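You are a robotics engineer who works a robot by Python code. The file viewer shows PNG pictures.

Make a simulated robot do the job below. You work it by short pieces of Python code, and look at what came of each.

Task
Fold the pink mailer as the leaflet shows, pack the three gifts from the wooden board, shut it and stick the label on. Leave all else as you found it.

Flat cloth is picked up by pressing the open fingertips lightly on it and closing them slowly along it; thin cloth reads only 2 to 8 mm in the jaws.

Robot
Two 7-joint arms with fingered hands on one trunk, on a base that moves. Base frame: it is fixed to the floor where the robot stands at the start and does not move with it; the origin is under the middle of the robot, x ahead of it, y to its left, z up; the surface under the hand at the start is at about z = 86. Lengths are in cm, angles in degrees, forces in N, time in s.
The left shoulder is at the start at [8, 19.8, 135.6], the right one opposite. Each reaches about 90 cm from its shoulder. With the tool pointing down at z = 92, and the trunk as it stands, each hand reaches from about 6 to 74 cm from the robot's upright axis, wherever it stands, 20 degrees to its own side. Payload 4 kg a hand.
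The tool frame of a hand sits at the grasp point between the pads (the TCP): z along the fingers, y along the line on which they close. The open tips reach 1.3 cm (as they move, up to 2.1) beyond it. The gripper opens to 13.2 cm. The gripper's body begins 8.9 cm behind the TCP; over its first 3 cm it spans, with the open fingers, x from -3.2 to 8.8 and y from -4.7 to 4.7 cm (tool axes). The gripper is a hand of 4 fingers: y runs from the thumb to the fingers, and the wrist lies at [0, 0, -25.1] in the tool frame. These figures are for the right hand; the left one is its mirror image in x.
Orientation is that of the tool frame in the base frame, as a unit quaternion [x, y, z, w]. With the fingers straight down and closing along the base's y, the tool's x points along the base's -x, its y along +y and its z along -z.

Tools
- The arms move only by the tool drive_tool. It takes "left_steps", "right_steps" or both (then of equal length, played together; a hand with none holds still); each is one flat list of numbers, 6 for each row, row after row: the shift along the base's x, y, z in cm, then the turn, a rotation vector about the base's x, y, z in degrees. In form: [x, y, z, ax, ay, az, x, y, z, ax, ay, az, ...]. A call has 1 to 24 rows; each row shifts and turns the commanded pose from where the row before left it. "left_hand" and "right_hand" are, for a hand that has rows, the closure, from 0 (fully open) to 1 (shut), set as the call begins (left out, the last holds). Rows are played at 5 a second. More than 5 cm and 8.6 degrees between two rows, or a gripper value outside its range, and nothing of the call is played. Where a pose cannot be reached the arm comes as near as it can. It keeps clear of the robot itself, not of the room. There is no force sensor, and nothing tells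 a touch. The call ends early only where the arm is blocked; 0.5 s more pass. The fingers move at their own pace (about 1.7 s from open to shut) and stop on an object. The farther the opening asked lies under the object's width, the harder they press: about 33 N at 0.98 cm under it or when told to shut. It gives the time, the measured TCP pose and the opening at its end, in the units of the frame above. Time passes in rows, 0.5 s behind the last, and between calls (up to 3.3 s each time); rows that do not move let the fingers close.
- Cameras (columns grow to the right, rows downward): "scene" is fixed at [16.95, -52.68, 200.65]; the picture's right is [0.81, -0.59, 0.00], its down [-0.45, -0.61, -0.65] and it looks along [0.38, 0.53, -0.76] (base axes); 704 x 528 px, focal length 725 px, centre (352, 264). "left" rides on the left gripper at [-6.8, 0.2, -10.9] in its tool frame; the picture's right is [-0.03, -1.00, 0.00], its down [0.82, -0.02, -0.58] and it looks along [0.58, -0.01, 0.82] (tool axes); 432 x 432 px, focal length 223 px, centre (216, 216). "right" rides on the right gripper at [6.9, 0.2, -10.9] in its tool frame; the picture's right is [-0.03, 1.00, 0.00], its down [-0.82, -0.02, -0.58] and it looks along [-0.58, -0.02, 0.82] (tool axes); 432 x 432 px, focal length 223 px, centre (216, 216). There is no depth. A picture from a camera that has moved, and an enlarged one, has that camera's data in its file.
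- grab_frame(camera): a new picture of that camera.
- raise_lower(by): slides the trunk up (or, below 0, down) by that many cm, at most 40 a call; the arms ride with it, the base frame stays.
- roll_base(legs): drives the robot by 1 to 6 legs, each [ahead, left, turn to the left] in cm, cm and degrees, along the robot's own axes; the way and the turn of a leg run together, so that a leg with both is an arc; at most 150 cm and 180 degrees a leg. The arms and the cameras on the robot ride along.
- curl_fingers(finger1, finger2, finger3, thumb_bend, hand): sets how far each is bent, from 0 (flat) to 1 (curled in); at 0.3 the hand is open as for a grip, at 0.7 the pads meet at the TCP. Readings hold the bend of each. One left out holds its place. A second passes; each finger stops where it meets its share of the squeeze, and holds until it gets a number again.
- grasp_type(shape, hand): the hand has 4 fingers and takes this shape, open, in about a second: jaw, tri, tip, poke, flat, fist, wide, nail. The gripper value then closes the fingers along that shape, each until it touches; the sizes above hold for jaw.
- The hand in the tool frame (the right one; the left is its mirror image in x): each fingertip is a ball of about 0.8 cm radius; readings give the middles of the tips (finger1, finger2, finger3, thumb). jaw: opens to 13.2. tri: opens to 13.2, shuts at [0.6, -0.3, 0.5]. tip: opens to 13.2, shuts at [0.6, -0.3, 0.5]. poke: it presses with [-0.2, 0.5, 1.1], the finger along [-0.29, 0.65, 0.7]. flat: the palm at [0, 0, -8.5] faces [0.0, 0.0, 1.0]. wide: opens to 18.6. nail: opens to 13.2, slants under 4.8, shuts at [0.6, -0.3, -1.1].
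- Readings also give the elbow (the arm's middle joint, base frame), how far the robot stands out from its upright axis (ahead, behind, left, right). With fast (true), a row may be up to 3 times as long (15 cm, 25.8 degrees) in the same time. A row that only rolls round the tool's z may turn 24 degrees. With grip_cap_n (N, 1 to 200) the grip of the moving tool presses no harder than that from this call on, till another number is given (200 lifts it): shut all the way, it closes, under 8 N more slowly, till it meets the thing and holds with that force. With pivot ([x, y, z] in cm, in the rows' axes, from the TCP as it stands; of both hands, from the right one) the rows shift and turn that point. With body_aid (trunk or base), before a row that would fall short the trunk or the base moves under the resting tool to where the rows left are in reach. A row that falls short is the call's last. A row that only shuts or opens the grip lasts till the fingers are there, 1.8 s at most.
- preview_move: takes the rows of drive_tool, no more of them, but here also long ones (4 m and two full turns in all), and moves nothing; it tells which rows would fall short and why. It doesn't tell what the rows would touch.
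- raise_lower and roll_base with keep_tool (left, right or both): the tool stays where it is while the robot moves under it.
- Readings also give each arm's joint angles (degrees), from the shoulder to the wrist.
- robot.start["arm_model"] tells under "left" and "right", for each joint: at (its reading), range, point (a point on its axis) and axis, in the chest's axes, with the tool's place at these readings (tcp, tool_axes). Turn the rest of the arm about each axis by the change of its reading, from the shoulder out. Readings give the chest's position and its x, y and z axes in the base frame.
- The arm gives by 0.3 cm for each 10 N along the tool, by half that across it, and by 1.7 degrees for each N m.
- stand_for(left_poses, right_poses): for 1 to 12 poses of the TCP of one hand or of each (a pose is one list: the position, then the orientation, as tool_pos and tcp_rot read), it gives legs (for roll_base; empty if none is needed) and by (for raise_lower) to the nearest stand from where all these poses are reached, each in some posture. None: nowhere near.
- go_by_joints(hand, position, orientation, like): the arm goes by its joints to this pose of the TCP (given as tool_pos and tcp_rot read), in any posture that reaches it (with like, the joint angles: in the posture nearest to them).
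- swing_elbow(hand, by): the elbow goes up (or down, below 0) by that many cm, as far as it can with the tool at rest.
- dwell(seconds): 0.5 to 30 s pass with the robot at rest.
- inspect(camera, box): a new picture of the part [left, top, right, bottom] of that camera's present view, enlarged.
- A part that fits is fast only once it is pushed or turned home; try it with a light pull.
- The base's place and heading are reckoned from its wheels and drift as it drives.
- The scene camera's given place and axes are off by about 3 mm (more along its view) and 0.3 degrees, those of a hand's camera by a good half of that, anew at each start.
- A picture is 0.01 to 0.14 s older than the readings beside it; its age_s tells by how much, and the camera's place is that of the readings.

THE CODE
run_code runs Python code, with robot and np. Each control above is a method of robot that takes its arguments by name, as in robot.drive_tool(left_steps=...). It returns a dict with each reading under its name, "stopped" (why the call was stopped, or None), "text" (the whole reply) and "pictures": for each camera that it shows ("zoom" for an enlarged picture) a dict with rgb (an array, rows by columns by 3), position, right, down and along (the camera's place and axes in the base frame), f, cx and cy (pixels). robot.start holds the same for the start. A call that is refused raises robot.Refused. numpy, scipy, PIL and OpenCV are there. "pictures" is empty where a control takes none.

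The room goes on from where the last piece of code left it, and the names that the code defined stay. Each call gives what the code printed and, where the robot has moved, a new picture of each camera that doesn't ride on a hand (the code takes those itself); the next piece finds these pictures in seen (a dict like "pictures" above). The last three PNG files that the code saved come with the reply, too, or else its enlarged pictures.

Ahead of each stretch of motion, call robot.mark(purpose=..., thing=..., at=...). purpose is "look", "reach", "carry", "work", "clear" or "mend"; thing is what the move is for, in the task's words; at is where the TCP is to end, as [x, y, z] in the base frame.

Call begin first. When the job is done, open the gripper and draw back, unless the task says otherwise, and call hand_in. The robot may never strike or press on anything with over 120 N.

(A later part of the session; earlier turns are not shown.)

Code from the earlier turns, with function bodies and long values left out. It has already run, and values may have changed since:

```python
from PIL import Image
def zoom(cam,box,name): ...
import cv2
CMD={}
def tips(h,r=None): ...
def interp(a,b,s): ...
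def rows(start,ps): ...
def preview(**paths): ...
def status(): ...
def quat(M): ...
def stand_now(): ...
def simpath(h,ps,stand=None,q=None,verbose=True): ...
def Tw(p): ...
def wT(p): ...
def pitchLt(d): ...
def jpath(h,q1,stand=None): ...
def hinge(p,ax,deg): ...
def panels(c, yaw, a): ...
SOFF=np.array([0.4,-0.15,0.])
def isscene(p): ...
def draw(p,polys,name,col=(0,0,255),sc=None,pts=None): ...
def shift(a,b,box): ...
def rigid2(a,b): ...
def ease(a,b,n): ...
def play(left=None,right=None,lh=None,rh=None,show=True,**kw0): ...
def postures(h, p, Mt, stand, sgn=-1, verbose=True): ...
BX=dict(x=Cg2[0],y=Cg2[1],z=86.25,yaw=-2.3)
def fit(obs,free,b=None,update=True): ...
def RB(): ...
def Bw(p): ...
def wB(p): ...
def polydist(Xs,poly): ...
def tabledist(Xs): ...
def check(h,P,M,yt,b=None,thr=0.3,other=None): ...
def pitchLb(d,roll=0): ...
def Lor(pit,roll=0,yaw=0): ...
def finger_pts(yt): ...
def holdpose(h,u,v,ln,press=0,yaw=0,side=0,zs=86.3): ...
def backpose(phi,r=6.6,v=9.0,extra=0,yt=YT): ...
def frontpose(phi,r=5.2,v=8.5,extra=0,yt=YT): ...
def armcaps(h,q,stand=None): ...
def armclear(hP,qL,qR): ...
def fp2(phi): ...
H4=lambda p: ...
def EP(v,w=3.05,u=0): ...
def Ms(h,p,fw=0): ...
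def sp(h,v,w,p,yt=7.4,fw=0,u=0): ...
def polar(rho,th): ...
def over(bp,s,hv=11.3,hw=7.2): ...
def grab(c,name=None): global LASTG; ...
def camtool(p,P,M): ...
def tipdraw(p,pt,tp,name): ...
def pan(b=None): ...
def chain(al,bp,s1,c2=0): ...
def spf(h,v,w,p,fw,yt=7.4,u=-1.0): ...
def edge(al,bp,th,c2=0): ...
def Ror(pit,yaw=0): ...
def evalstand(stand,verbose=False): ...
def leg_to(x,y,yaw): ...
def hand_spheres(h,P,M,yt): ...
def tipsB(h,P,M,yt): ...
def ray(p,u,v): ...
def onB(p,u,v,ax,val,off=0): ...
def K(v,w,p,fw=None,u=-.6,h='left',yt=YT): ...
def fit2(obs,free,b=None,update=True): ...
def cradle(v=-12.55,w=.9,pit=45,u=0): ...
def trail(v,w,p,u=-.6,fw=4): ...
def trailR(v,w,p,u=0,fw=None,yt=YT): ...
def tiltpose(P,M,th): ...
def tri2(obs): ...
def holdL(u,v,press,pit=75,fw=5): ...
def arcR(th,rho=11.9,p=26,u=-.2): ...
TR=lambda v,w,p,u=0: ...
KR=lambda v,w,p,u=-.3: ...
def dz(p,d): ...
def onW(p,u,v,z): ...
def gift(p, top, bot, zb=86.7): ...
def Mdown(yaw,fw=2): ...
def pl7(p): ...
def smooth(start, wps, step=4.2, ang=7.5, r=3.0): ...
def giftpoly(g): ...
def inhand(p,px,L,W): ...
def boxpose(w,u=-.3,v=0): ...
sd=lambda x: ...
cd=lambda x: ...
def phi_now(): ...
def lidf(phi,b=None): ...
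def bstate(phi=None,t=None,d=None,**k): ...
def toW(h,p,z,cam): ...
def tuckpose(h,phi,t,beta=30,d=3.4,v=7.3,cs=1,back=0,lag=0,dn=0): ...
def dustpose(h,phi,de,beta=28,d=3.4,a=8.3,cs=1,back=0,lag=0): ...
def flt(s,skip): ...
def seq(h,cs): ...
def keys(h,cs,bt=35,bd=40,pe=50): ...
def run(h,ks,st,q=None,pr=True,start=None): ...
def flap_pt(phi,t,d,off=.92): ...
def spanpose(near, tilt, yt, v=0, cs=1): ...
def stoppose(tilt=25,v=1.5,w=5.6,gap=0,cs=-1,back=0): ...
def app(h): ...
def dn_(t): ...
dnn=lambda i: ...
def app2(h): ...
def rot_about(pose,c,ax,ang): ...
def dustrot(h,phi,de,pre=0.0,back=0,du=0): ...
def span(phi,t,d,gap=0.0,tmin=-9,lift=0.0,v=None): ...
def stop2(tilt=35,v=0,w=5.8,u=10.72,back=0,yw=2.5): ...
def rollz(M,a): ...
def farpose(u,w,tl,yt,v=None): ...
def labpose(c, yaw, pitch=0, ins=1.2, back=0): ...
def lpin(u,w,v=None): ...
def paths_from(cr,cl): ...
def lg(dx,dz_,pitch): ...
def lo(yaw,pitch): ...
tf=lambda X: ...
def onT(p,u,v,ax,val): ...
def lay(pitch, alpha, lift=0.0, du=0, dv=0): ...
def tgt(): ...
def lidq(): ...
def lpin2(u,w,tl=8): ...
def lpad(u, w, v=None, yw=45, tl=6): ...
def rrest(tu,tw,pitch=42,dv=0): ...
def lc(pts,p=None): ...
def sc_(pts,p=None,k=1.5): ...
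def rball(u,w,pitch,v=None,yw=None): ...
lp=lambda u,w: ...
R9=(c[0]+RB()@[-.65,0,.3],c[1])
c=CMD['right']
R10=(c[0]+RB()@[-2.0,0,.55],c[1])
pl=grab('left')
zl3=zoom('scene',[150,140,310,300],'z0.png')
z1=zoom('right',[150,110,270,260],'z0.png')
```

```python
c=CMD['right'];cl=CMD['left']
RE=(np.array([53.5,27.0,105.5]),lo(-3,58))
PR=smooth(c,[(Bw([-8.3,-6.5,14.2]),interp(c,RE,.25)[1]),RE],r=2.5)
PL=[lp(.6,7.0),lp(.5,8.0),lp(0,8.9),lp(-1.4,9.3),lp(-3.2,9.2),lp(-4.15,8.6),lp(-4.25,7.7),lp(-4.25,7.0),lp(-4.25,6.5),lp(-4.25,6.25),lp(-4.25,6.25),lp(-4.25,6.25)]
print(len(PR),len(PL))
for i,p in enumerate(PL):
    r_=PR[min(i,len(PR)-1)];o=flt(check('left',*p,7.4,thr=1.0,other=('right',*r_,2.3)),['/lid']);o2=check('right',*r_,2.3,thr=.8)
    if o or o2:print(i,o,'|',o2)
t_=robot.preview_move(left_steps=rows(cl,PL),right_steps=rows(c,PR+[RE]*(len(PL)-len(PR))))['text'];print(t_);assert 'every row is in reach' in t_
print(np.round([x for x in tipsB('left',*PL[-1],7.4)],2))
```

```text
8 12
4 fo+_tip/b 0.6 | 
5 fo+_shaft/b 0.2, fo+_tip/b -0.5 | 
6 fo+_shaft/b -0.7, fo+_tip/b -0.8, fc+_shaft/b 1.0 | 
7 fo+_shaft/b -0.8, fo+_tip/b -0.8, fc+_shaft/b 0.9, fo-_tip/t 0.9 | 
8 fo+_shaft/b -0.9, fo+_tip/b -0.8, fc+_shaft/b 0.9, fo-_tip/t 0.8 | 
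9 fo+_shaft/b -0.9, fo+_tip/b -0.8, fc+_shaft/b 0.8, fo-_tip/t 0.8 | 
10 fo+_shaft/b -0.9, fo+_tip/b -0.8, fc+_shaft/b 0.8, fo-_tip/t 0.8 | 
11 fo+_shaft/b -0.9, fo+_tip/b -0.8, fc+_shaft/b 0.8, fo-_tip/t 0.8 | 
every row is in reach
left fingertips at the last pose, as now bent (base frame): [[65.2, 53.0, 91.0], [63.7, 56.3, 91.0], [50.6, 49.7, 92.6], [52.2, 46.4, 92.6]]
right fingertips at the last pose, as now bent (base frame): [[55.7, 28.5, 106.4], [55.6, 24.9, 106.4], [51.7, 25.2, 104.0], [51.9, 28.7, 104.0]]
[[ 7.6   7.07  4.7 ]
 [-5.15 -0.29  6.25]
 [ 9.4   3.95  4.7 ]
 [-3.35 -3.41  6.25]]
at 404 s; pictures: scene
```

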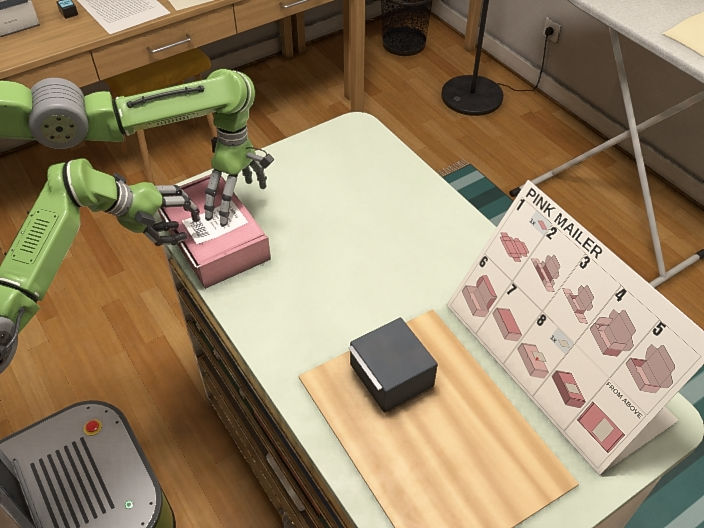

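```python
d_=RB()@[-.42,0,0];BX['x']+=d_[0];BX['y']+=d_[1]
lq=lambda u,w,s=1:lpad(u+.42,w,v=-1.85+.45*s,yw=30-15*s)
PL=[lq(.6,7.0,0),lq(.5,8.0,0),lq(0,8.9,.2),lq(-1.4,9.3,.5),lq(-3.2,9.2,.8),lq(-4.15,8.6,1),lq(-4.25,7.7),lq(-4.25,7.0),lq(-4.25,6.5),lq(-4.25,6.2),lq(-4.25,6.2),lq(-4.25,6.2)]
bad=0
for i,p in enumerate(PL):
    r_=PR[min(i,len(PR)-1)];o=flt(check('left',*p,7.4,thr=.8,other=('right',*r_,2.3)),['-_tip/lid','-_shaft/lid'])
    if o:print(i,o);bad+=1
t_=robot.preview_move(left_steps=rows(cl,PL),right_steps=rows(c,PR+[RE]*(len(PL)-len(PR))))['text'];assert 'every row is in reach' in t_ and not bad
robot.mark(purpose='work',thing='label, press its near end on',at=[float(x) for x in PL[-1][0]])
play(left=PL,right=PR+[RE]*(len(PL)-len(PR)))
pl=grab('left');zl3=zoom('scene',[150,140,310,300],'z0.png')
draw(pl,[tgt(),lidq()],'l1.png')
print(np.round([wB(x) for x in tips('left')],2))
```

```text
t 406.6 stopped None
  left [58.6  50.04 92.98] dev [-0.11  0.07  0.81] rot dev [-0.53  0.87 -0.14] w 13.12 q [ -18   30   26   43   52 -131   82]
  right [ 53.6   26.92 105.65] dev [ 0.1  -0.08  0.15] rot dev [0.27 0.12 0.29] w 2.88 q [   4  -33   74   82   39 -111   32]
[[10.56  0.66  5.39]
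 [ 9.8   4.19  5.39]
 [-4.48  0.36  7.13]
 [-3.54 -3.09  7.26]]
at 407 s; pictures: scene, z0.png, l1.png
```

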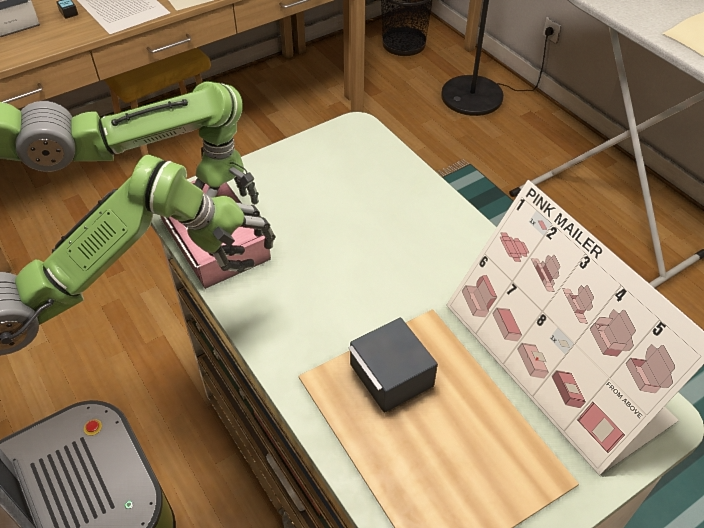

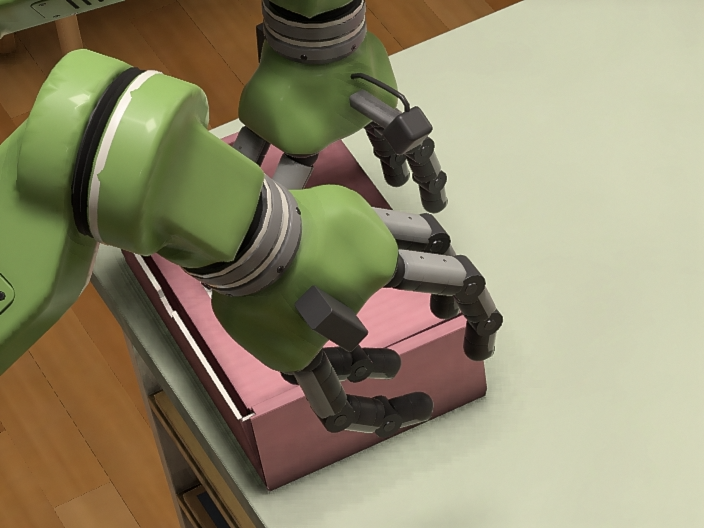

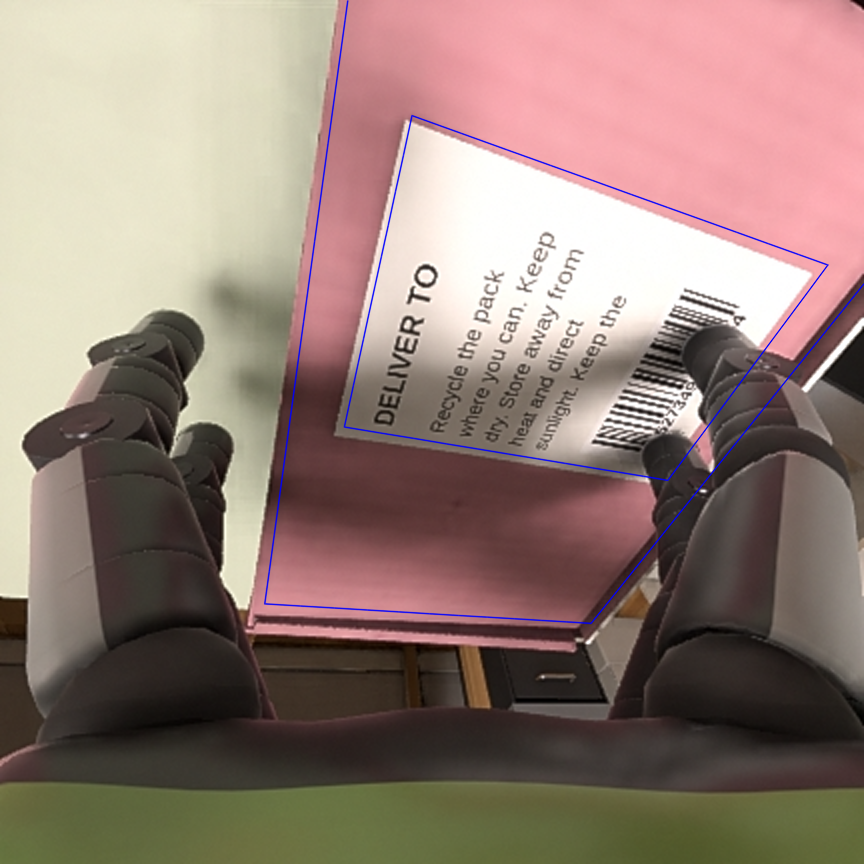

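```python
PL,ML=CMD['left'];PR,MR=CMD['right']
Lp=smooth((PL,ML),[(PL+np.array([0,0,7.]),ML),(np.array([55,62,107.]),ML)],r=2.5)
Rp=smooth((PR,MR),[(np.array([55,15,109.]),MR)])
n=max(len(Lp),len(Rp))
Rp=ease((PR,MR),(np.array([55,15,109.]),MR),len(Lp))
print(len(Lp),[np.round(p[0],1) for p in Lp])
preview(left=Lp,right=Rp)
```

```text
7 [array([58.7, 50. , 93.9]), array([58.7, 50.1, 97.4]), array([ 58. ,  52.1, 100.6]), array([ 57.1,  55.2, 102.6]), array([ 56.1,  58.4, 104.7]), array([ 55.4,  60.8, 106.2]), array([ 55.,  62., 107.])]
every row is in reach
left fingertips at the last pose, as now bent (base frame): [[62.4, 61.8, 105.8], [61.7, 65.3, 105.8], [47.2, 62.3, 107.3], [48.0, 58.7, 107.4]]
right fingertips at the last pose, as now bent (base frame): [[57.2, 16.6, 109.9], [57.1, 13.0, 109.9], [53.2, 13.2, 107.5], [53.4, 16.8, 107.5]]
at 407 s; pictures: scene
```

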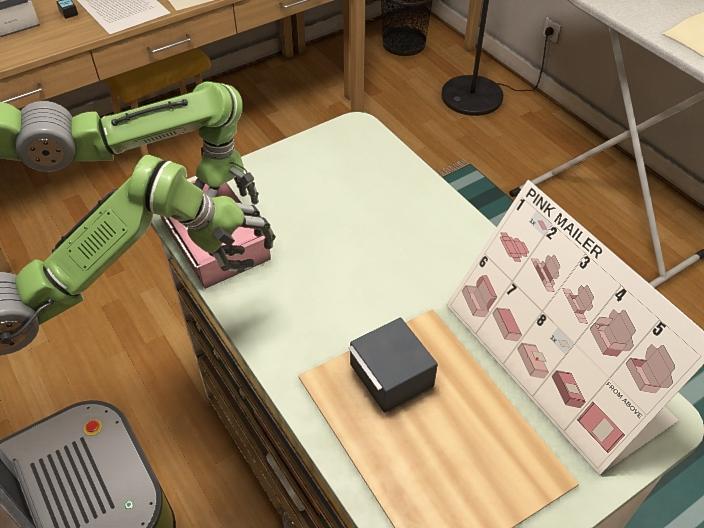

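```python
robot.mark(purpose='clear',thing='the shut and labelled pink mailer',at=[55,62,107])
play(left=Lp,right=Rp,rh=0)
pz=zoom('scene',[150,160,290,300],'z1.png')
pl=grab('left','l1.png')
pr=grab('right','r1.png')
```

```text
t 409.1 stopped None
  left [ 55.17  61.98 107.11] dev [ 0.17 -0.02  0.11] rot dev [-0.16 -0.31 -0.07] w 13.13 q [  -7    4   81   28   78 -165   98]
  right [ 55.09  14.9  109.28] dev [ 0.09 -0.1   0.28] rot dev [0.18 0.23 0.35] w 13.08 q [  23  -20   74   72   52 -119   22]
at 409 s; pictures: scene, z1.png, l1.png, r1.png
```

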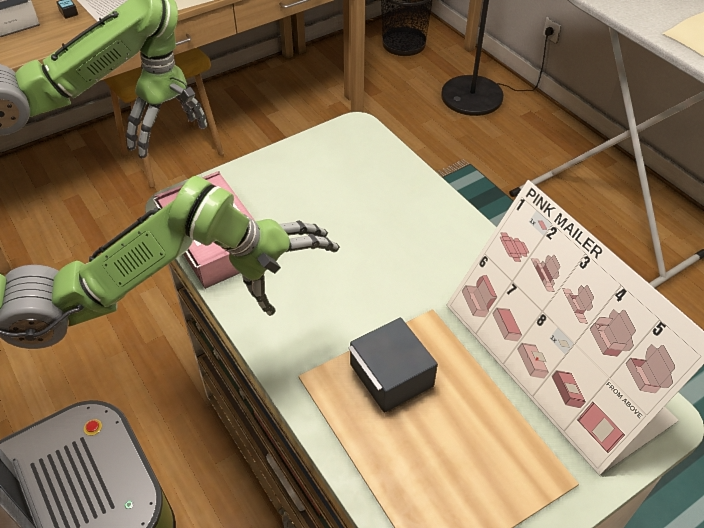

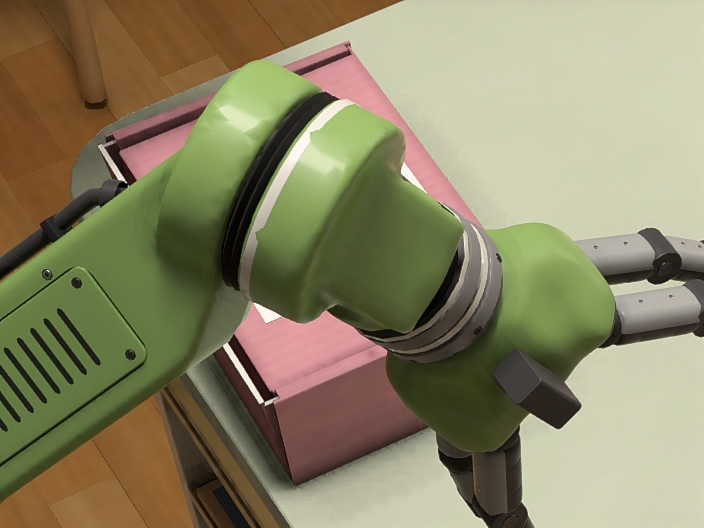

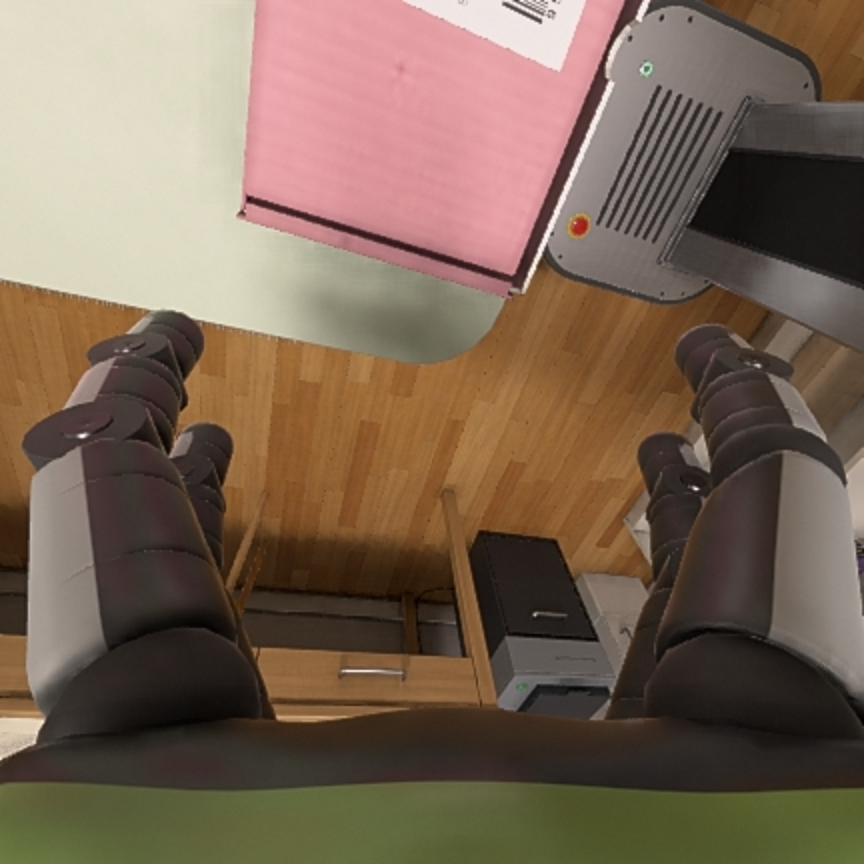

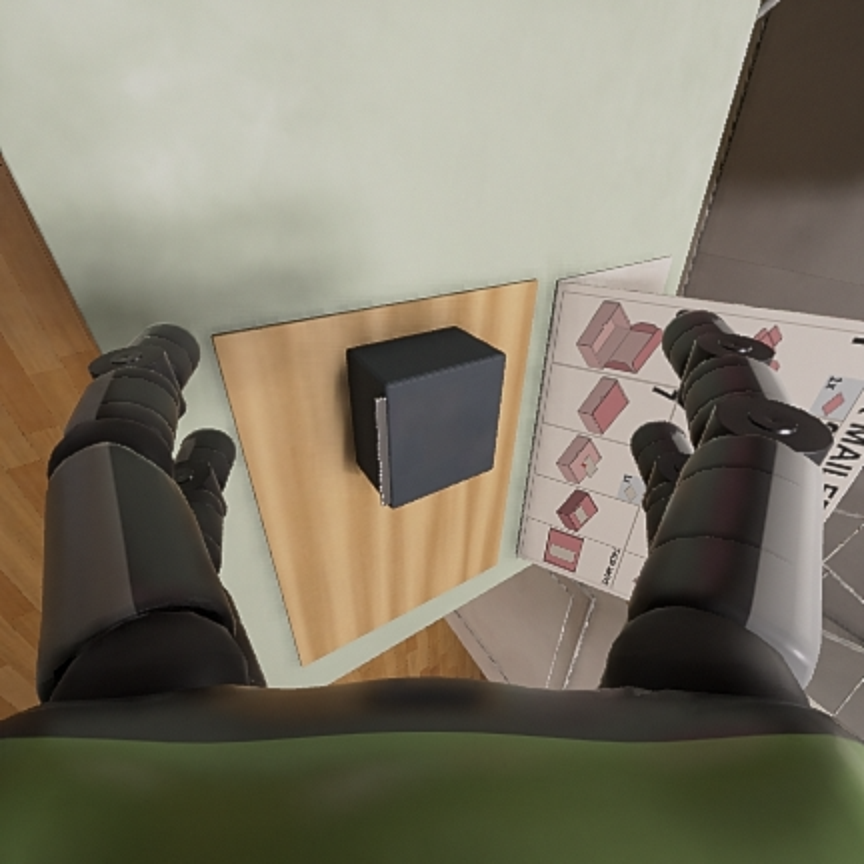

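```python
PR,MR=CMD['right']
Rz=lambda a: np.array([[cd(a),-sd(a),0],[sd(a),cd(a),0],[0,0,1]])
Rp=smooth((PR,MR),[(np.array([46,-2,109.]),Rz(-15)@MR)])
print(len(Rp))
preview(right=Rp)
pp=zoom('left',[100,0,340,180],'z2.png')
```

```text
7
every row is in reach
right fingertips at the last pose, as now bent (base frame): [[52.8, -2.5, 112.6], [51.7, -5.9, 112.6], [39.7, -2.0, 104.8], [40.8, 1.5, 104.8]]
at 409 s; pictures: scene, z2.png
```

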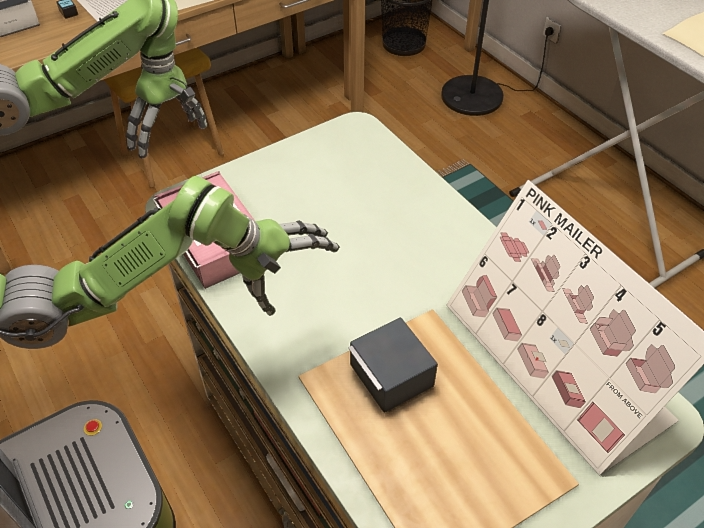

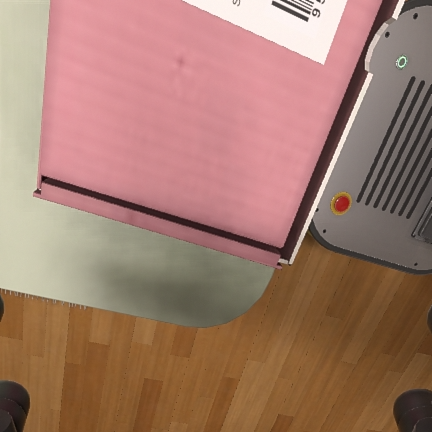

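```python
robot.mark(purpose='clear',thing='the shut and labelled pink mailer',at=[46,-2,109])
play(right=Rp)
pz=zoom('scene',[140,165,300,295],'z1.png')
pz2=zoom('scene',[545,355,640,465],'z2.png')
```

```text
t 411.1 stopped None
  left [ 55.05  62.01 107.21] dev [0.05 0.01 0.21] rot dev [-0.16 -0.31 -0.07] w 13.13 q [  -7    4   81   28   78 -165   98]
  right [ 45.98  -2.3  109.07] dev [-0.02 -0.3   0.07] rot dev [ 0.32  0.37 -0.04] w 13.08 q [  47  -16   74   67   57 -119   14]
at 411 s; pictures: scene, z1.png, z2.png
```

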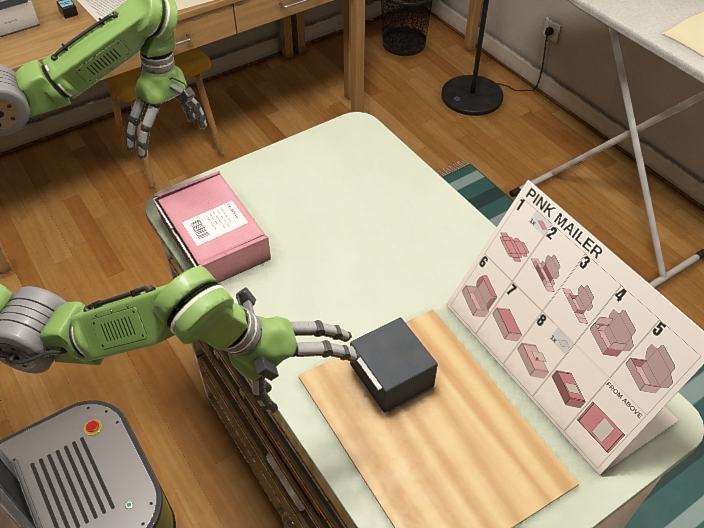

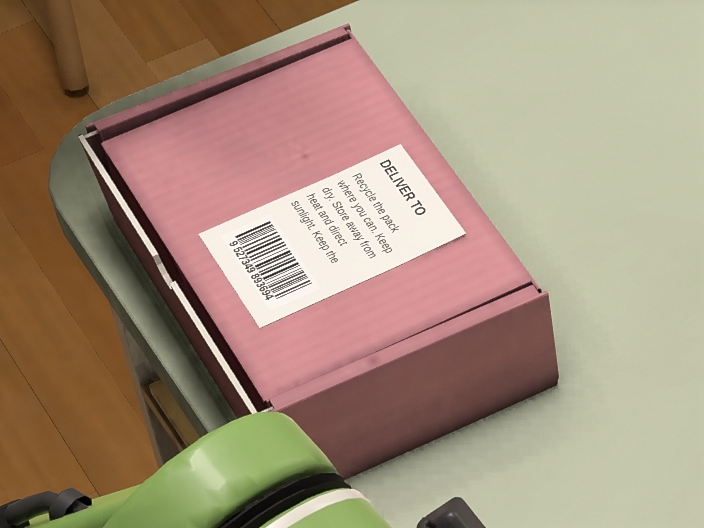

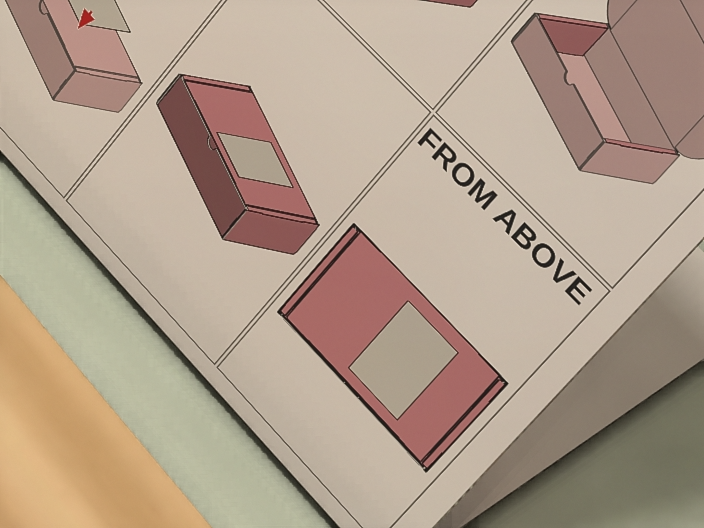

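```python
pa=zoom('scene',[148,180,228,270],'z1.png')
pb=zoom('scene',[178,190,258,255],'z2.png')
pl=zoom('left',[220,0,380,160],'z3.png')
print(BX)
try:
    print(tgt()); print(lidq())
except Exception as e: print(e)
```

```text
{'x': np.float64(55.36175770209264), 'y': np.float64(49.636376025208925), 'z': 86.25, 'yaw': np.float64(-3.1333557483830075), 'b': 89.5, 'lid': 91.5, 'ebL': 90, 'ebR': 90, 'oL': 90, 'f': np.float64(86.67762316617411), 'efR': 90, 'efL': 90, 'sL': np.float64(-77.97555565815813), 'iL': np.float64(84.01305270661702), 'beL': 178, 'dsL': 20, 'c2L': 88, 'oR': 90, 'beR': 178, 'c2R': 88, 't': 88, 'dL': 90, 'dR': 90}
[array([61.14, 51.  , 92.97]), array([60.73, 43.41, 92.97]), array([49.35, 44.03, 92.97]), array([49.76, 51.62, 92.97])]
[array([63.11, 59.48, 92.97]), array([61.96, 38.51, 92.97]), array([47.59, 39.3 , 92.97]), array([48.73, 60.27, 92.97])]
at 411 s; pictures: z1.png, z2.png, z3.png
```

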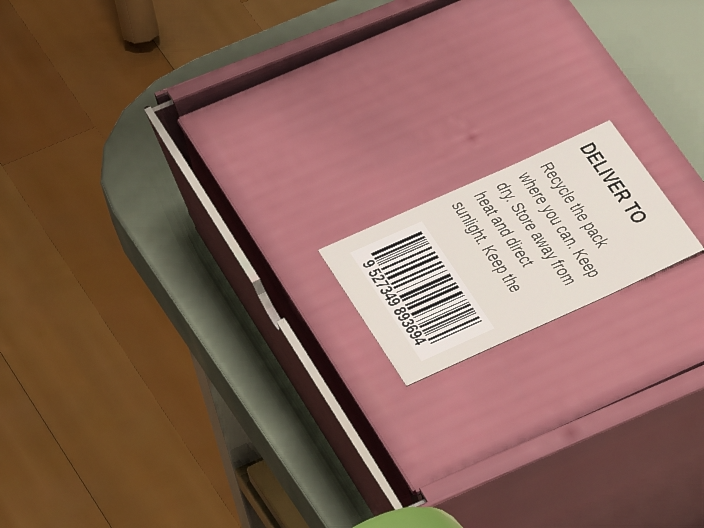

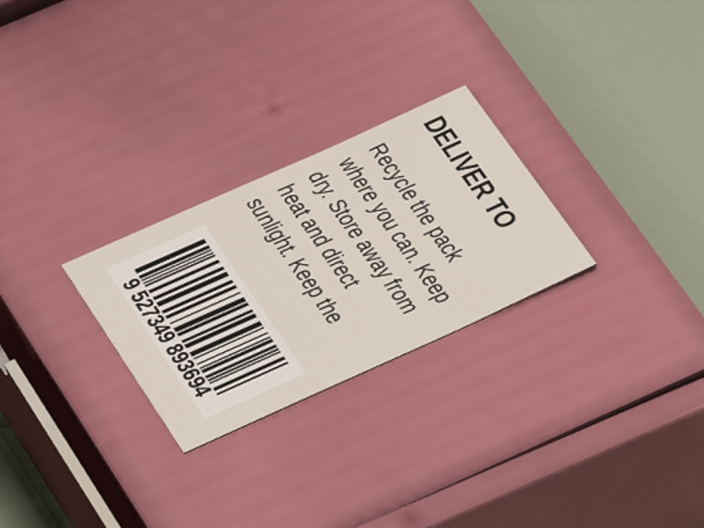

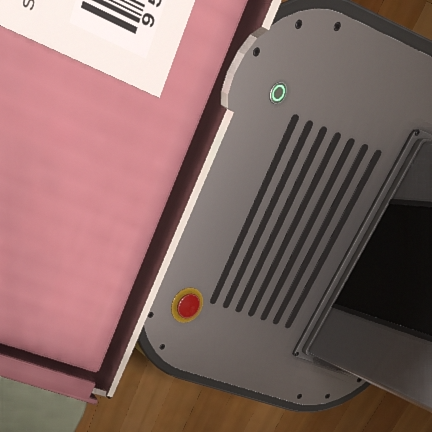

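```python
ims=[]
for k in range(4):
    p=zoom('scene',[190,196,256,246],'z1.png'); ims.append(p['rgb'].astype(float))
im=np.mean(ims,0).astype(np.uint8)
print(p['f'],p['cx'],p['cy'],im.shape)
Image.fromarray(im).save('z1.png')
Image.fromarray(im[120:400,400:660]).resize((780,840),Image.BICUBIC).save('z2.png')
draw(zoom('scene',[140,165,300,295],'z3.png'),[tgt(),lidq()],'z3.png')
```

```text
7659.5 1714.2 718.1 (528, 704, 3)
at 411 s; pictures: z1.png, z2.png, z3.png
```

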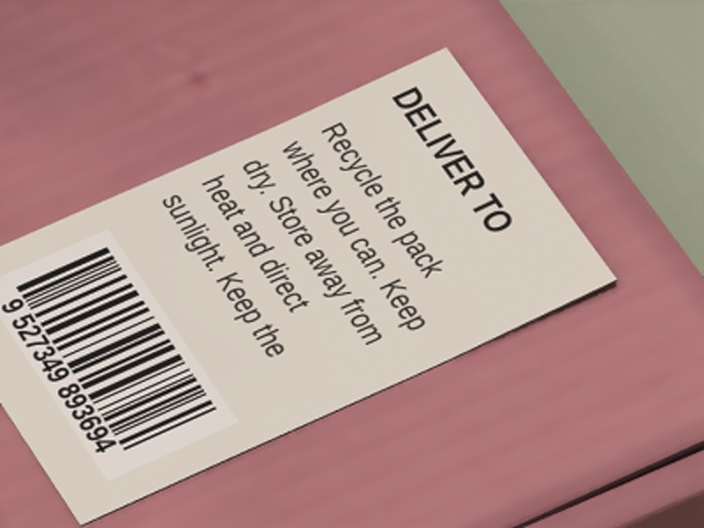

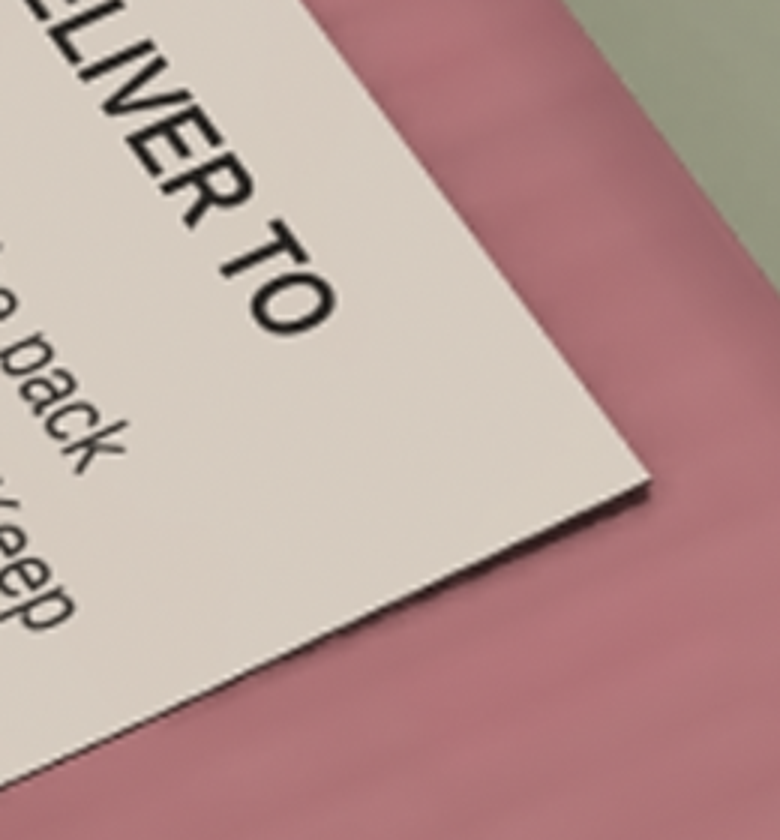

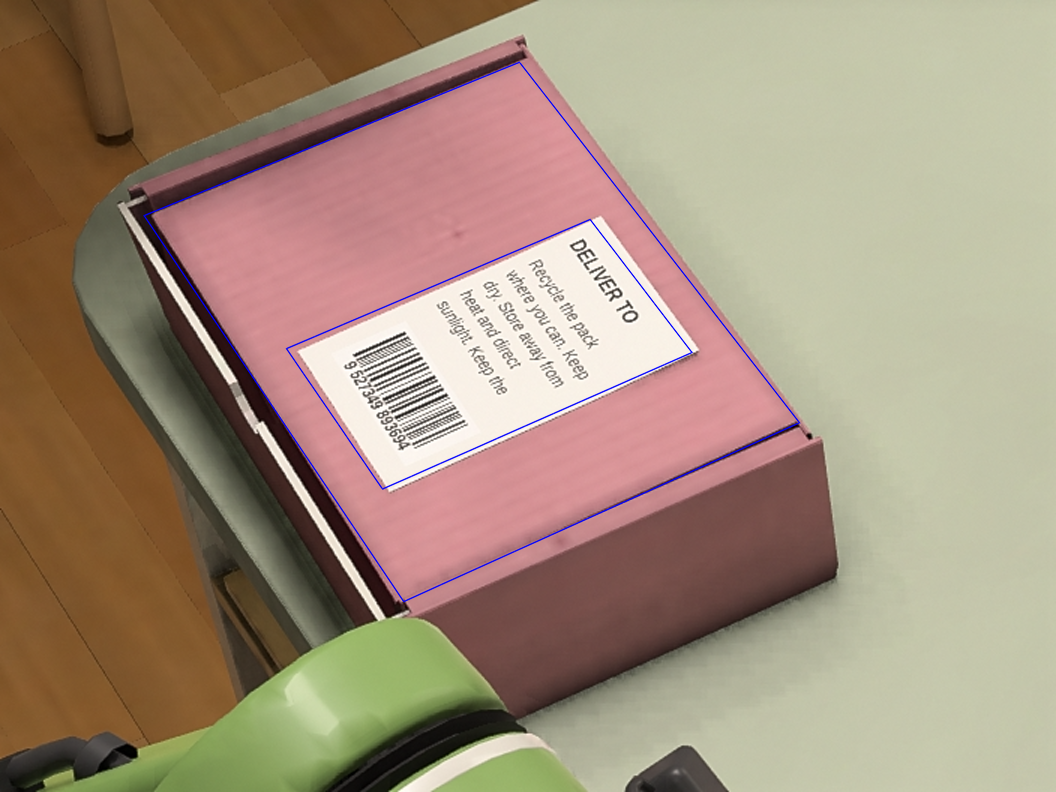

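```python
ims=[]
for k in range(4):
    p=zoom('scene',[178,190,258,250],'z1.png'); ims.append(p['rgb'].astype(float))
im=np.mean(ims,0)
g=im[...,1]
m=((g>165)&(im[...,0]>185)).astype(np.uint8)
m=cv2.morphologyEx(m,cv2.MORPH_CLOSE,np.ones((3,3),np.uint8))
cs,_=cv2.findContours(m,cv2.RETR_EXTERNAL,cv2.CHAIN_APPROX_NONE)
c=max(cs,key=cv2.contourArea)[:,0,:].astype(float)
ap=cv2.approxPolyDP(c.astype(np.float32),12,True)[:,0,:]
print(ap)
def bp(p,uv,z):
    d=p['along']+p['right']*(uv[0]+.5-p['cx'])/p['f']+p['down']*(uv[1]+.5-p['cy'])/p['f']
    o=np.array(p['position'])+SOFF
    return o+d*(z-o[2])/d[2]
C=np.array([wB(bp(p,a,92.97)) for a in ap]);print(np.round(C,2),C.mean(0))
E=np.array([wB(bp(p,a,92.97)) for a in c])
for side,sel in (('left',E[:,1]>C[:,1].mean()+3.2),('right',E[:,1]<C[:,1].mean()-3.2)):
    e=E[sel]
    print(side,[round(float(np.median(e[abs(e[:,0]-u)<.3,1])),3) for u in np.arange(-5,5.6,1)])
print(np.round([wB(t) for t in tgt()],2))
print('tips now',np.round([wB(t) for t in tips('left')],1))
```

```text
[[475.  93.]
 [ 38. 286.]
 [169. 489.]
 [615. 285.]]
[[ 6.08  1.57  6.72]
 [-5.39  1.36  6.72]
 [-5.55 -6.14  6.72]
 [ 5.93 -5.93  6.72]] [ 0.27 -2.28  6.72]
left [1.353, 1.369, 1.381, 1.397, 1.408, 1.421, 1.428, 1.435, 1.47, 1.515, 1.559]
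right [-6.14, -6.127, -6.114, -6.104, -6.098, -6.091, -6.085, -6.08, -6.046, -6.002, -5.967]
[[ 5.7   1.67  6.72]
 [ 5.7  -5.93  6.72]
 [-5.7  -5.93  6.72]
 [-5.7   1.67  6.72]]
tips now [[ 6.4 12.4 19.8]
 [ 5.6 16.  19.8]
 [-8.5 12.2 21.2]
 [-7.7  8.7 21.2]]
at 411 s; pictures: z1.png
```

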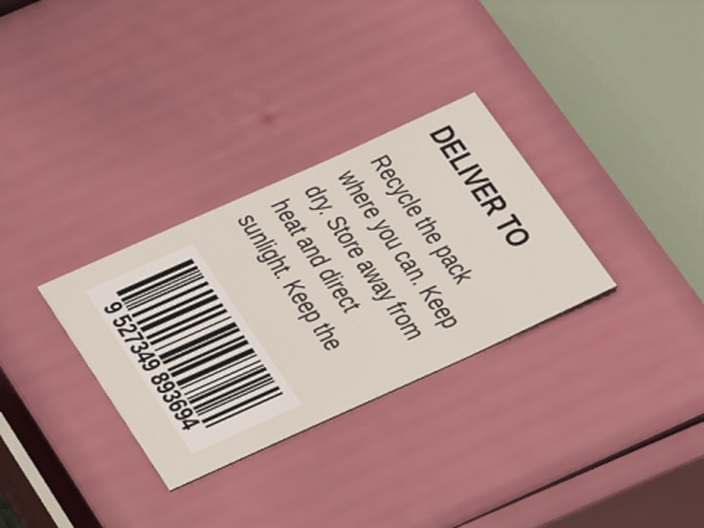

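```python
pr_=lambda w: lpad(4.6,w,v=-2.2,yw=15)
Lp=smooth(CMD['left'],[pr_(12.5),pr_(8.3)],r=3)
Lp2=ease(pr_(8.3),pr_(6.5),4)
print(len(Lp),[np.round(p[0],1) for p in Lp+Lp2])
preview(left=Lp+Lp2)
for q in Lp+Lp2[-1:]:
    print(check('left',q[0],q[1],7.4,thr=.5))
```

```text
8 [array([ 56. ,  60.9, 106.3]), array([ 58. ,  58.7, 104.9]), array([ 60.2,  56.3, 103.3]), array([ 62.4,  53.9, 101.8]), array([ 64.6,  51.4, 100.2]), array([66.6, 49.2, 98.3]), array([67.1, 48.7, 95.7]), array([67.1, 48.7, 94.3]), array([67.1, 48.7, 93.9]), array([67.1, 48.7, 93.4]), array([67.1, 48.7, 92.8]), array([67.1, 48.7, 92.5])]
left hand would fall short: row 7, 8, 11 (row 7: the arm is stretched; short by 0.8 cm and 0.0 degrees; the last pose is in reach with the trunk moved by -5.0 cm; with body_aid the robot looks for a place from which the rows are in reach)
left fingertips at the last pose, as now bent (base frame): [[74.4, 48.5, 91.3], [73.8, 52.0, 91.3], [59.4, 49.0, 92.8], [60.1, 45.5, 92.8]]








fo-_shaft/lid -0.3, fo-_tip/lid -0.7, fc-_shaft/lid -0.3, fc-_tip/lid -0.7
at 411 s; pictures: scene
```

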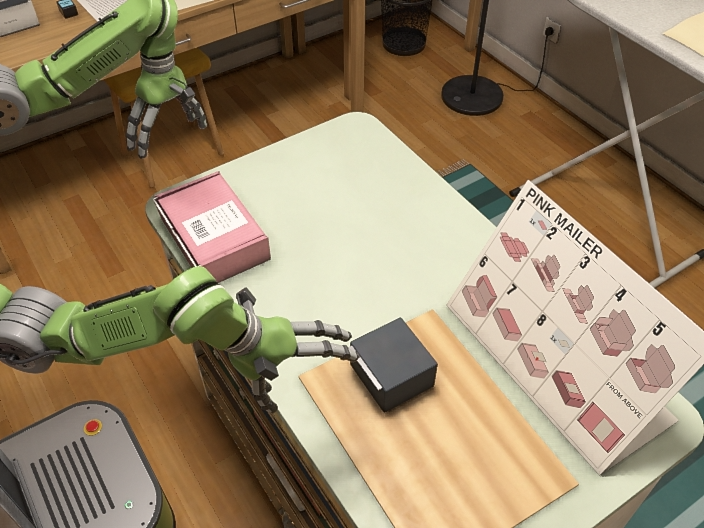

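```python
for yw,tl in ((15,0),(15,-5),(22,-3)):
    pr_=lambda w: lpad(4.5,w,v=-2.2,yw=yw,tl=tl)
    Lp=smooth(CMD['left'],[pr_(12.5),pr_(8.3)],r=3)
    Lp2=ease(pr_(8.3),pr_(6.5),4)
    print(yw,tl,np.round(Lp2[-1][0],1))
    preview(left=Lp+Lp2)
    print([check('left',q[0],q[1],7.4,thr=.5) for q in Lp+Lp2[-1:]])
print(robot.start['arm_model']['left'])
```

```text
15 0 [67.  48.7 93.2]
every row is in reach
left fingertips at the last pose, as now bent (base frame): [[74.4, 48.5, 92.8], [73.8, 52.0, 92.8], [59.3, 49.0, 92.8], [60.0, 45.5, 92.8]]
['', '', '', '', '', '', '', '', 'fo-_shaft/lid -0.3, fo-_tip/lid -0.7, fc-_shaft/lid -0.3, fc-_tip/lid -0.7']
15 -5 [66.9 48.7 93.9]
every row is in reach
left fingertips at the last pose, as now bent (base frame): [[74.4, 48.5, 94.1], [73.7, 52.0, 94.1], [59.3, 49.0, 92.8], [60.0, 45.5, 92.8]]
['', '', '', '', '', '', '', 'fo-_shaft/lid -0.3, fo-_tip/lid -0.7, fc-_shaft/lid -0.3, fc-_tip/lid -0.7']
22 -3 [66.7 49.6 93.6]
every row is in reach
left fingertips at the last pose, as now bent (base frame): [[74.1, 50.3, 93.6], [73.1, 53.7, 93.6], [59.1, 49.0, 92.8], [60.2, 45.5, 92.8]]
['', '', '', '', '', '', '', 'fo-_shaft/lid -0.3, fo-_tip/lid -0.7, fc-_shaft/lid -0.3, fc-_tip/lid -0.7']
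{'at': [48.69, -33.98, 69.99, 81.32, 108.71, 160.84, 149.99], 'range': [[-107.0, 107.0], [-66.0, 124.0], [-26.0, 95.0], [2.0, 147.0], [-164.0, 164.0], [-164.0, 164.0], [-172.0, 172.0]], 'point': [[7.66, 19.57, 10.06], [7.68, 19.59, 0.06], [1.52, 12.55, -13.89], [9.98, 22.17, -25.33], [16.8, 29.93, -24.02], [28.94, 43.76, -14.45], [28.97, 43.77, -21.45]], 'axis': [[-0.0024, -0.0012, 1.0], [0.7512, -0.6601, 0.001], [0.7512, -0.6601, 0.001], [0.7512, -0.6601, 0.001], [-0.5853, -0.6668, -0.4613], [-0.7517, -0.4339, 0.4967], [-0.0038, -0.0015, 1.0]], 'slides': [False, False, False, False, False, False, False], 'tcp': [29.04, 43.8, -39.58], 'tool_axes': [[-1.0, -0.0001, -0.0038], [-0.0001, 1.0, 0.0015], [0.0038, 0.0015, -1.0]]}
at 411 s; pictures: scene
```

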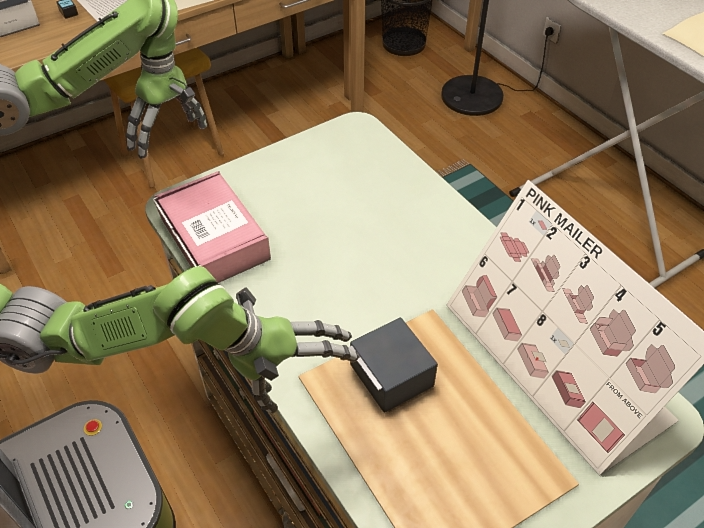

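```python
pr_=lambda w: lpad(4.5,w,v=-2.2,yw=15,tl=-3)
Lp=smooth(CMD['left'],[pr_(12.5),pr_(8.3)],r=3)
Lp2=ease(pr_(8.3),pr_(6.4),4)
robot.mark(purpose='work',thing='the label (press its far end flat)',at=[float(x) for x in Lp2[-1][0]])
play(left=Lp+Lp2+[Lp2[-1]]*3)
print(np.round([wB(t) for t in tips('left')],2))
pa=zoom('scene',[178,190,258,250],'z1.png')
pl=grab('left','l1.png')
```

```text
t 414.5 stopped None
  left [66.95 48.62 94.42] dev [ 0.01 -0.09  0.88] rot dev [-0.9   0.95 -0.12] w 13.19 q [ -19   49   17   23   33 -105   66]
  right [ 45.93  -2.28 109.08] dev [-0.07 -0.28  0.08] rot dev [0.21 0.29 0.01] w 13.08 q [  47  -16   74   67   57 -119   14]
[[19.09 -0.26  7.95]
 [18.32  3.27  7.95]
 [ 3.87 -0.54  7.39]
 [ 4.8  -4.02  7.4 ]]
at 414 s; pictures: scene, z1.png, l1.png
```

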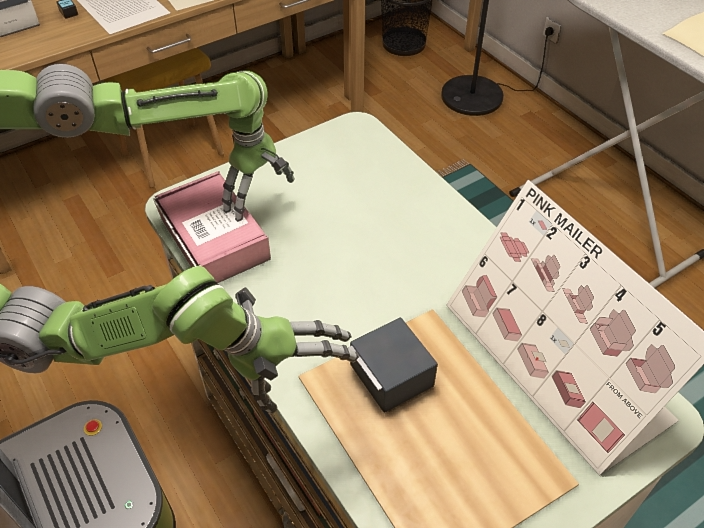

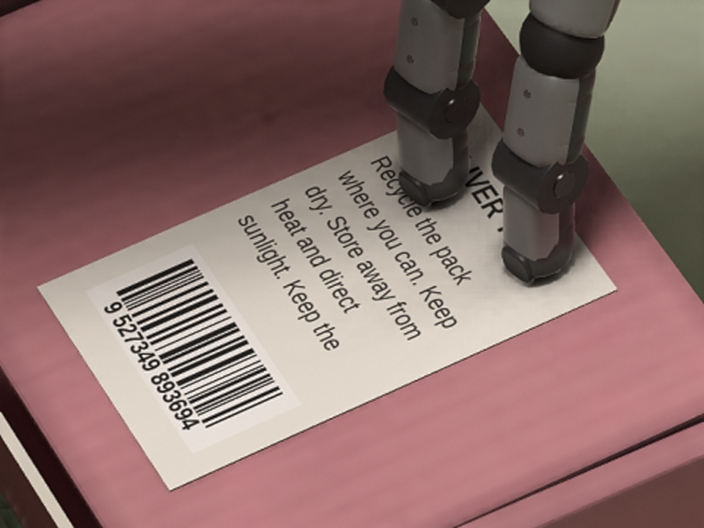

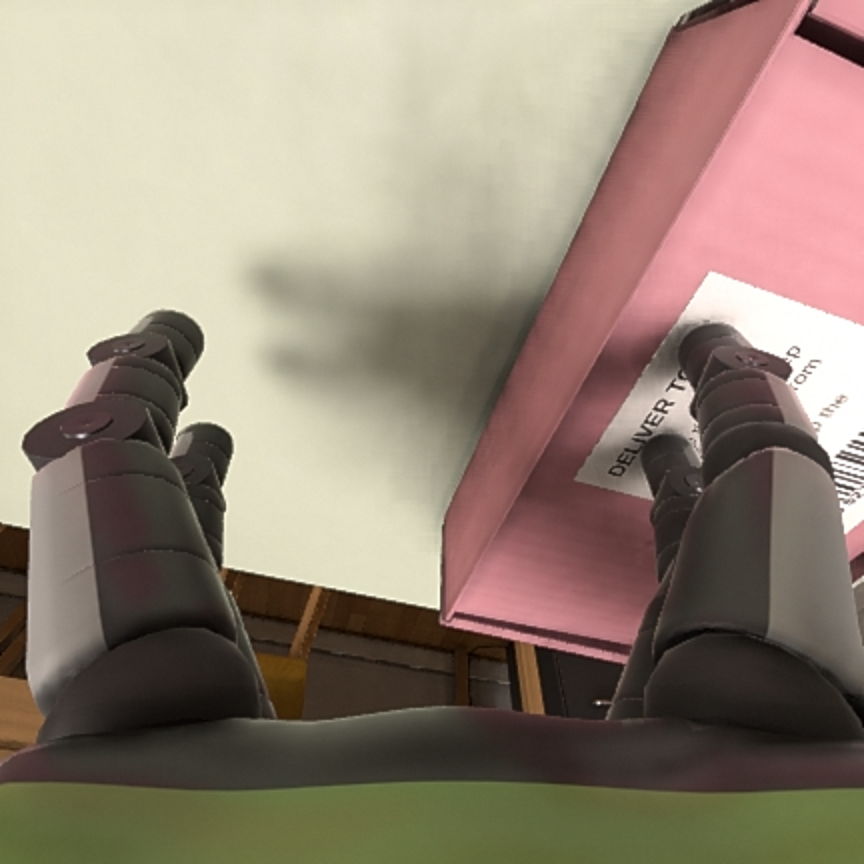

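```python
PL,ML=CMD['left']
Lp=smooth((PL,ML),[(PL+np.array([0,0,5.5]),ML),(np.array([60,60,106.]),ML)],r=2.5)
robot.mark(purpose='clear',thing='the shut and labelled pink mailer',at=[60,60,106])
play(left=Lp)
def labmeas(name='z1.png'):
    ims=[]
    for k in range(4):
        p=zoom('scene',[178,190,258,250],name); ims.append(p['rgb'].astype(float))
    im=np.mean(ims,0);Image.fromarray(im.astype(np.uint8)).save(name)
    g=im[...,1]
    m=((g>160)&(im[...,0]>180)).astype(np.uint8)
    m=cv2.morphologyEx(m,cv2.MORPH_CLOSE,np.ones((3,3),np.uint8))
    cs,_=cv2.findContours(m,cv2.RETR_EXTERNAL,cv2.CHAIN_APPROX_NONE)
    c=max(cs,key=cv2.contourArea)[:,0,:].astype(float)
    ap=cv2.approxPolyDP(c.astype(np.float32),12,True)[:,0,:]
    C=np.array([wB(bp(p,a,92.97)) for a in ap]);print(np.round(C,2),C.mean(0))
    E=np.array([wB(bp(p,a,92.97)) for a in c])
    for side,sel in (('left',E[:,1]>C[:,1].mean()+3.2),('right',E[:,1]<C[:,1].mean()-3.2)):
        e=E[sel]
        print(side,[round(float(np.median(e[abs(e[:,0]-u)<.3,1])),3) for u in np.arange(-5,5.6,1)])
labmeas()
pz=zoom('scene',[140,165,300,295],'z2.png')
```

```text
t 416.3 stopped None
  left [ 59.86  60.07 106.18] dev [-0.14  0.07  0.18] rot dev [-0.44 -0.3  -0.18] w 13.19 q [ -10   10   68   36   57 -145   82]
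  right [ 45.98  -2.27 109.08] dev [-0.02 -0.27  0.08] rot dev [ 0.24  0.31 -0.06] w 13.08 q [  47  -15   72   69   57 -120   15]
[[ 6.03  1.48  6.72]
 [-5.39  1.36  6.72]
 [-5.55 -6.14  6.72]
 [ 5.91 -6.03  6.72]] [ 0.25 -2.33  6.72]
left [1.362, 1.372, 1.385, 1.402, 1.413, 1.421, 1.429, 1.44, 1.453, 1.463, 1.478]
right [-6.138, -6.126, -6.114, -6.105, -6.1, -6.094, -6.085, -6.081, -6.072, -6.063, -6.052]
at 416 s; pictures: scene, z1.png, z2.png
```

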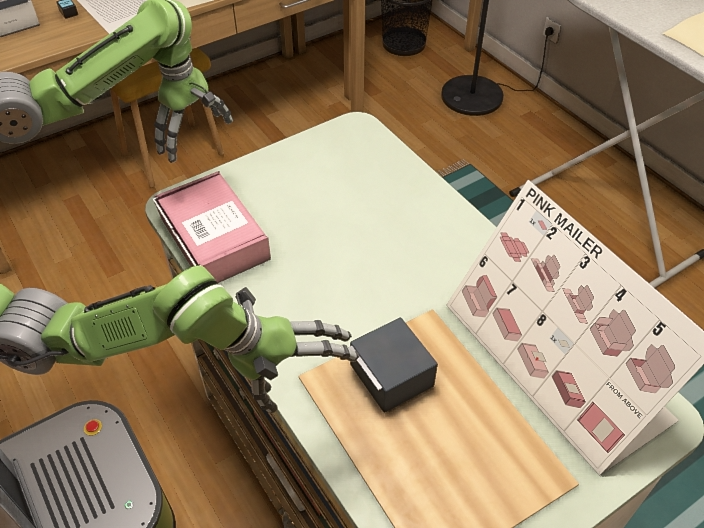

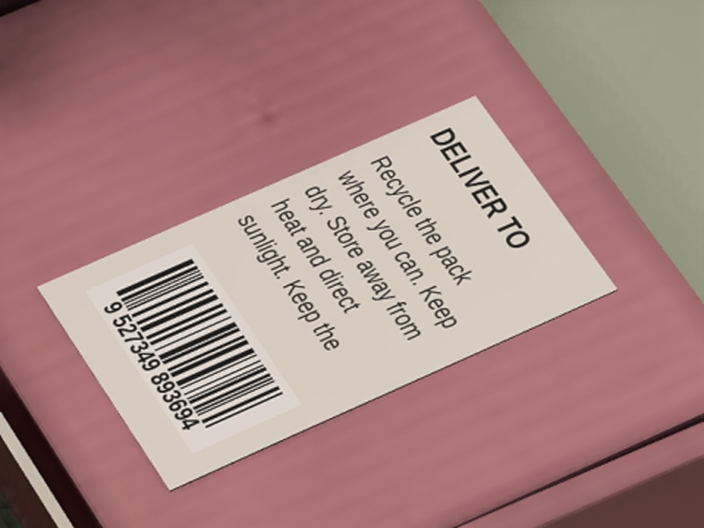

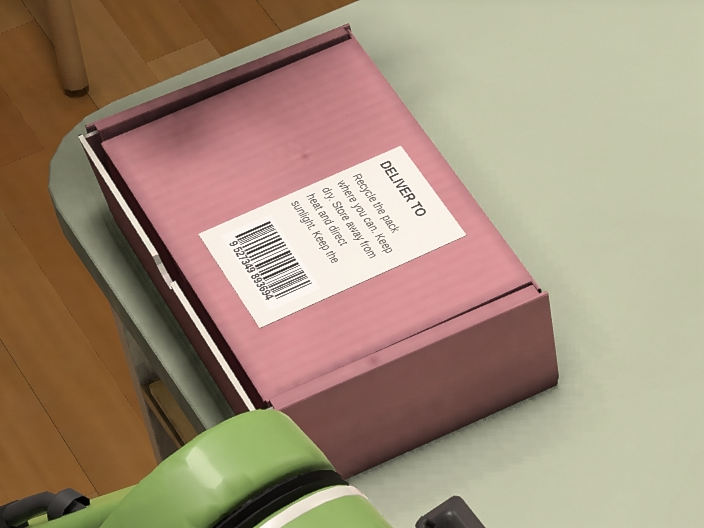

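```python
r=robot.dwell(seconds=8)
labmeas()
now=grab('scene')['rgb'];st=robot.start['pictures']['scene']['rgb']
Image.fromarray(np.vstack([st,now])).save('z2.png')
pz=zoom('scene',[140,165,300,295],'z3.png')
```

```text
[[ 6.03  1.48  6.72]
 [-5.39  1.36  6.72]
 [-5.55 -6.14  6.72]
 [ 5.91 -6.03  6.72]] [ 0.25 -2.33  6.72]
left [1.362, 1.372, 1.385, 1.402, 1.413, 1.421, 1.429, 1.438, 1.453, 1.464, 1.478]
right [-6.138, -6.126, -6.114, -6.105, -6.1, -6.094, -6.085, -6.079, -6.072, -6.063, -6.052]
at 424 s; pictures: scene, z1.png, z2.png, z3.png
```

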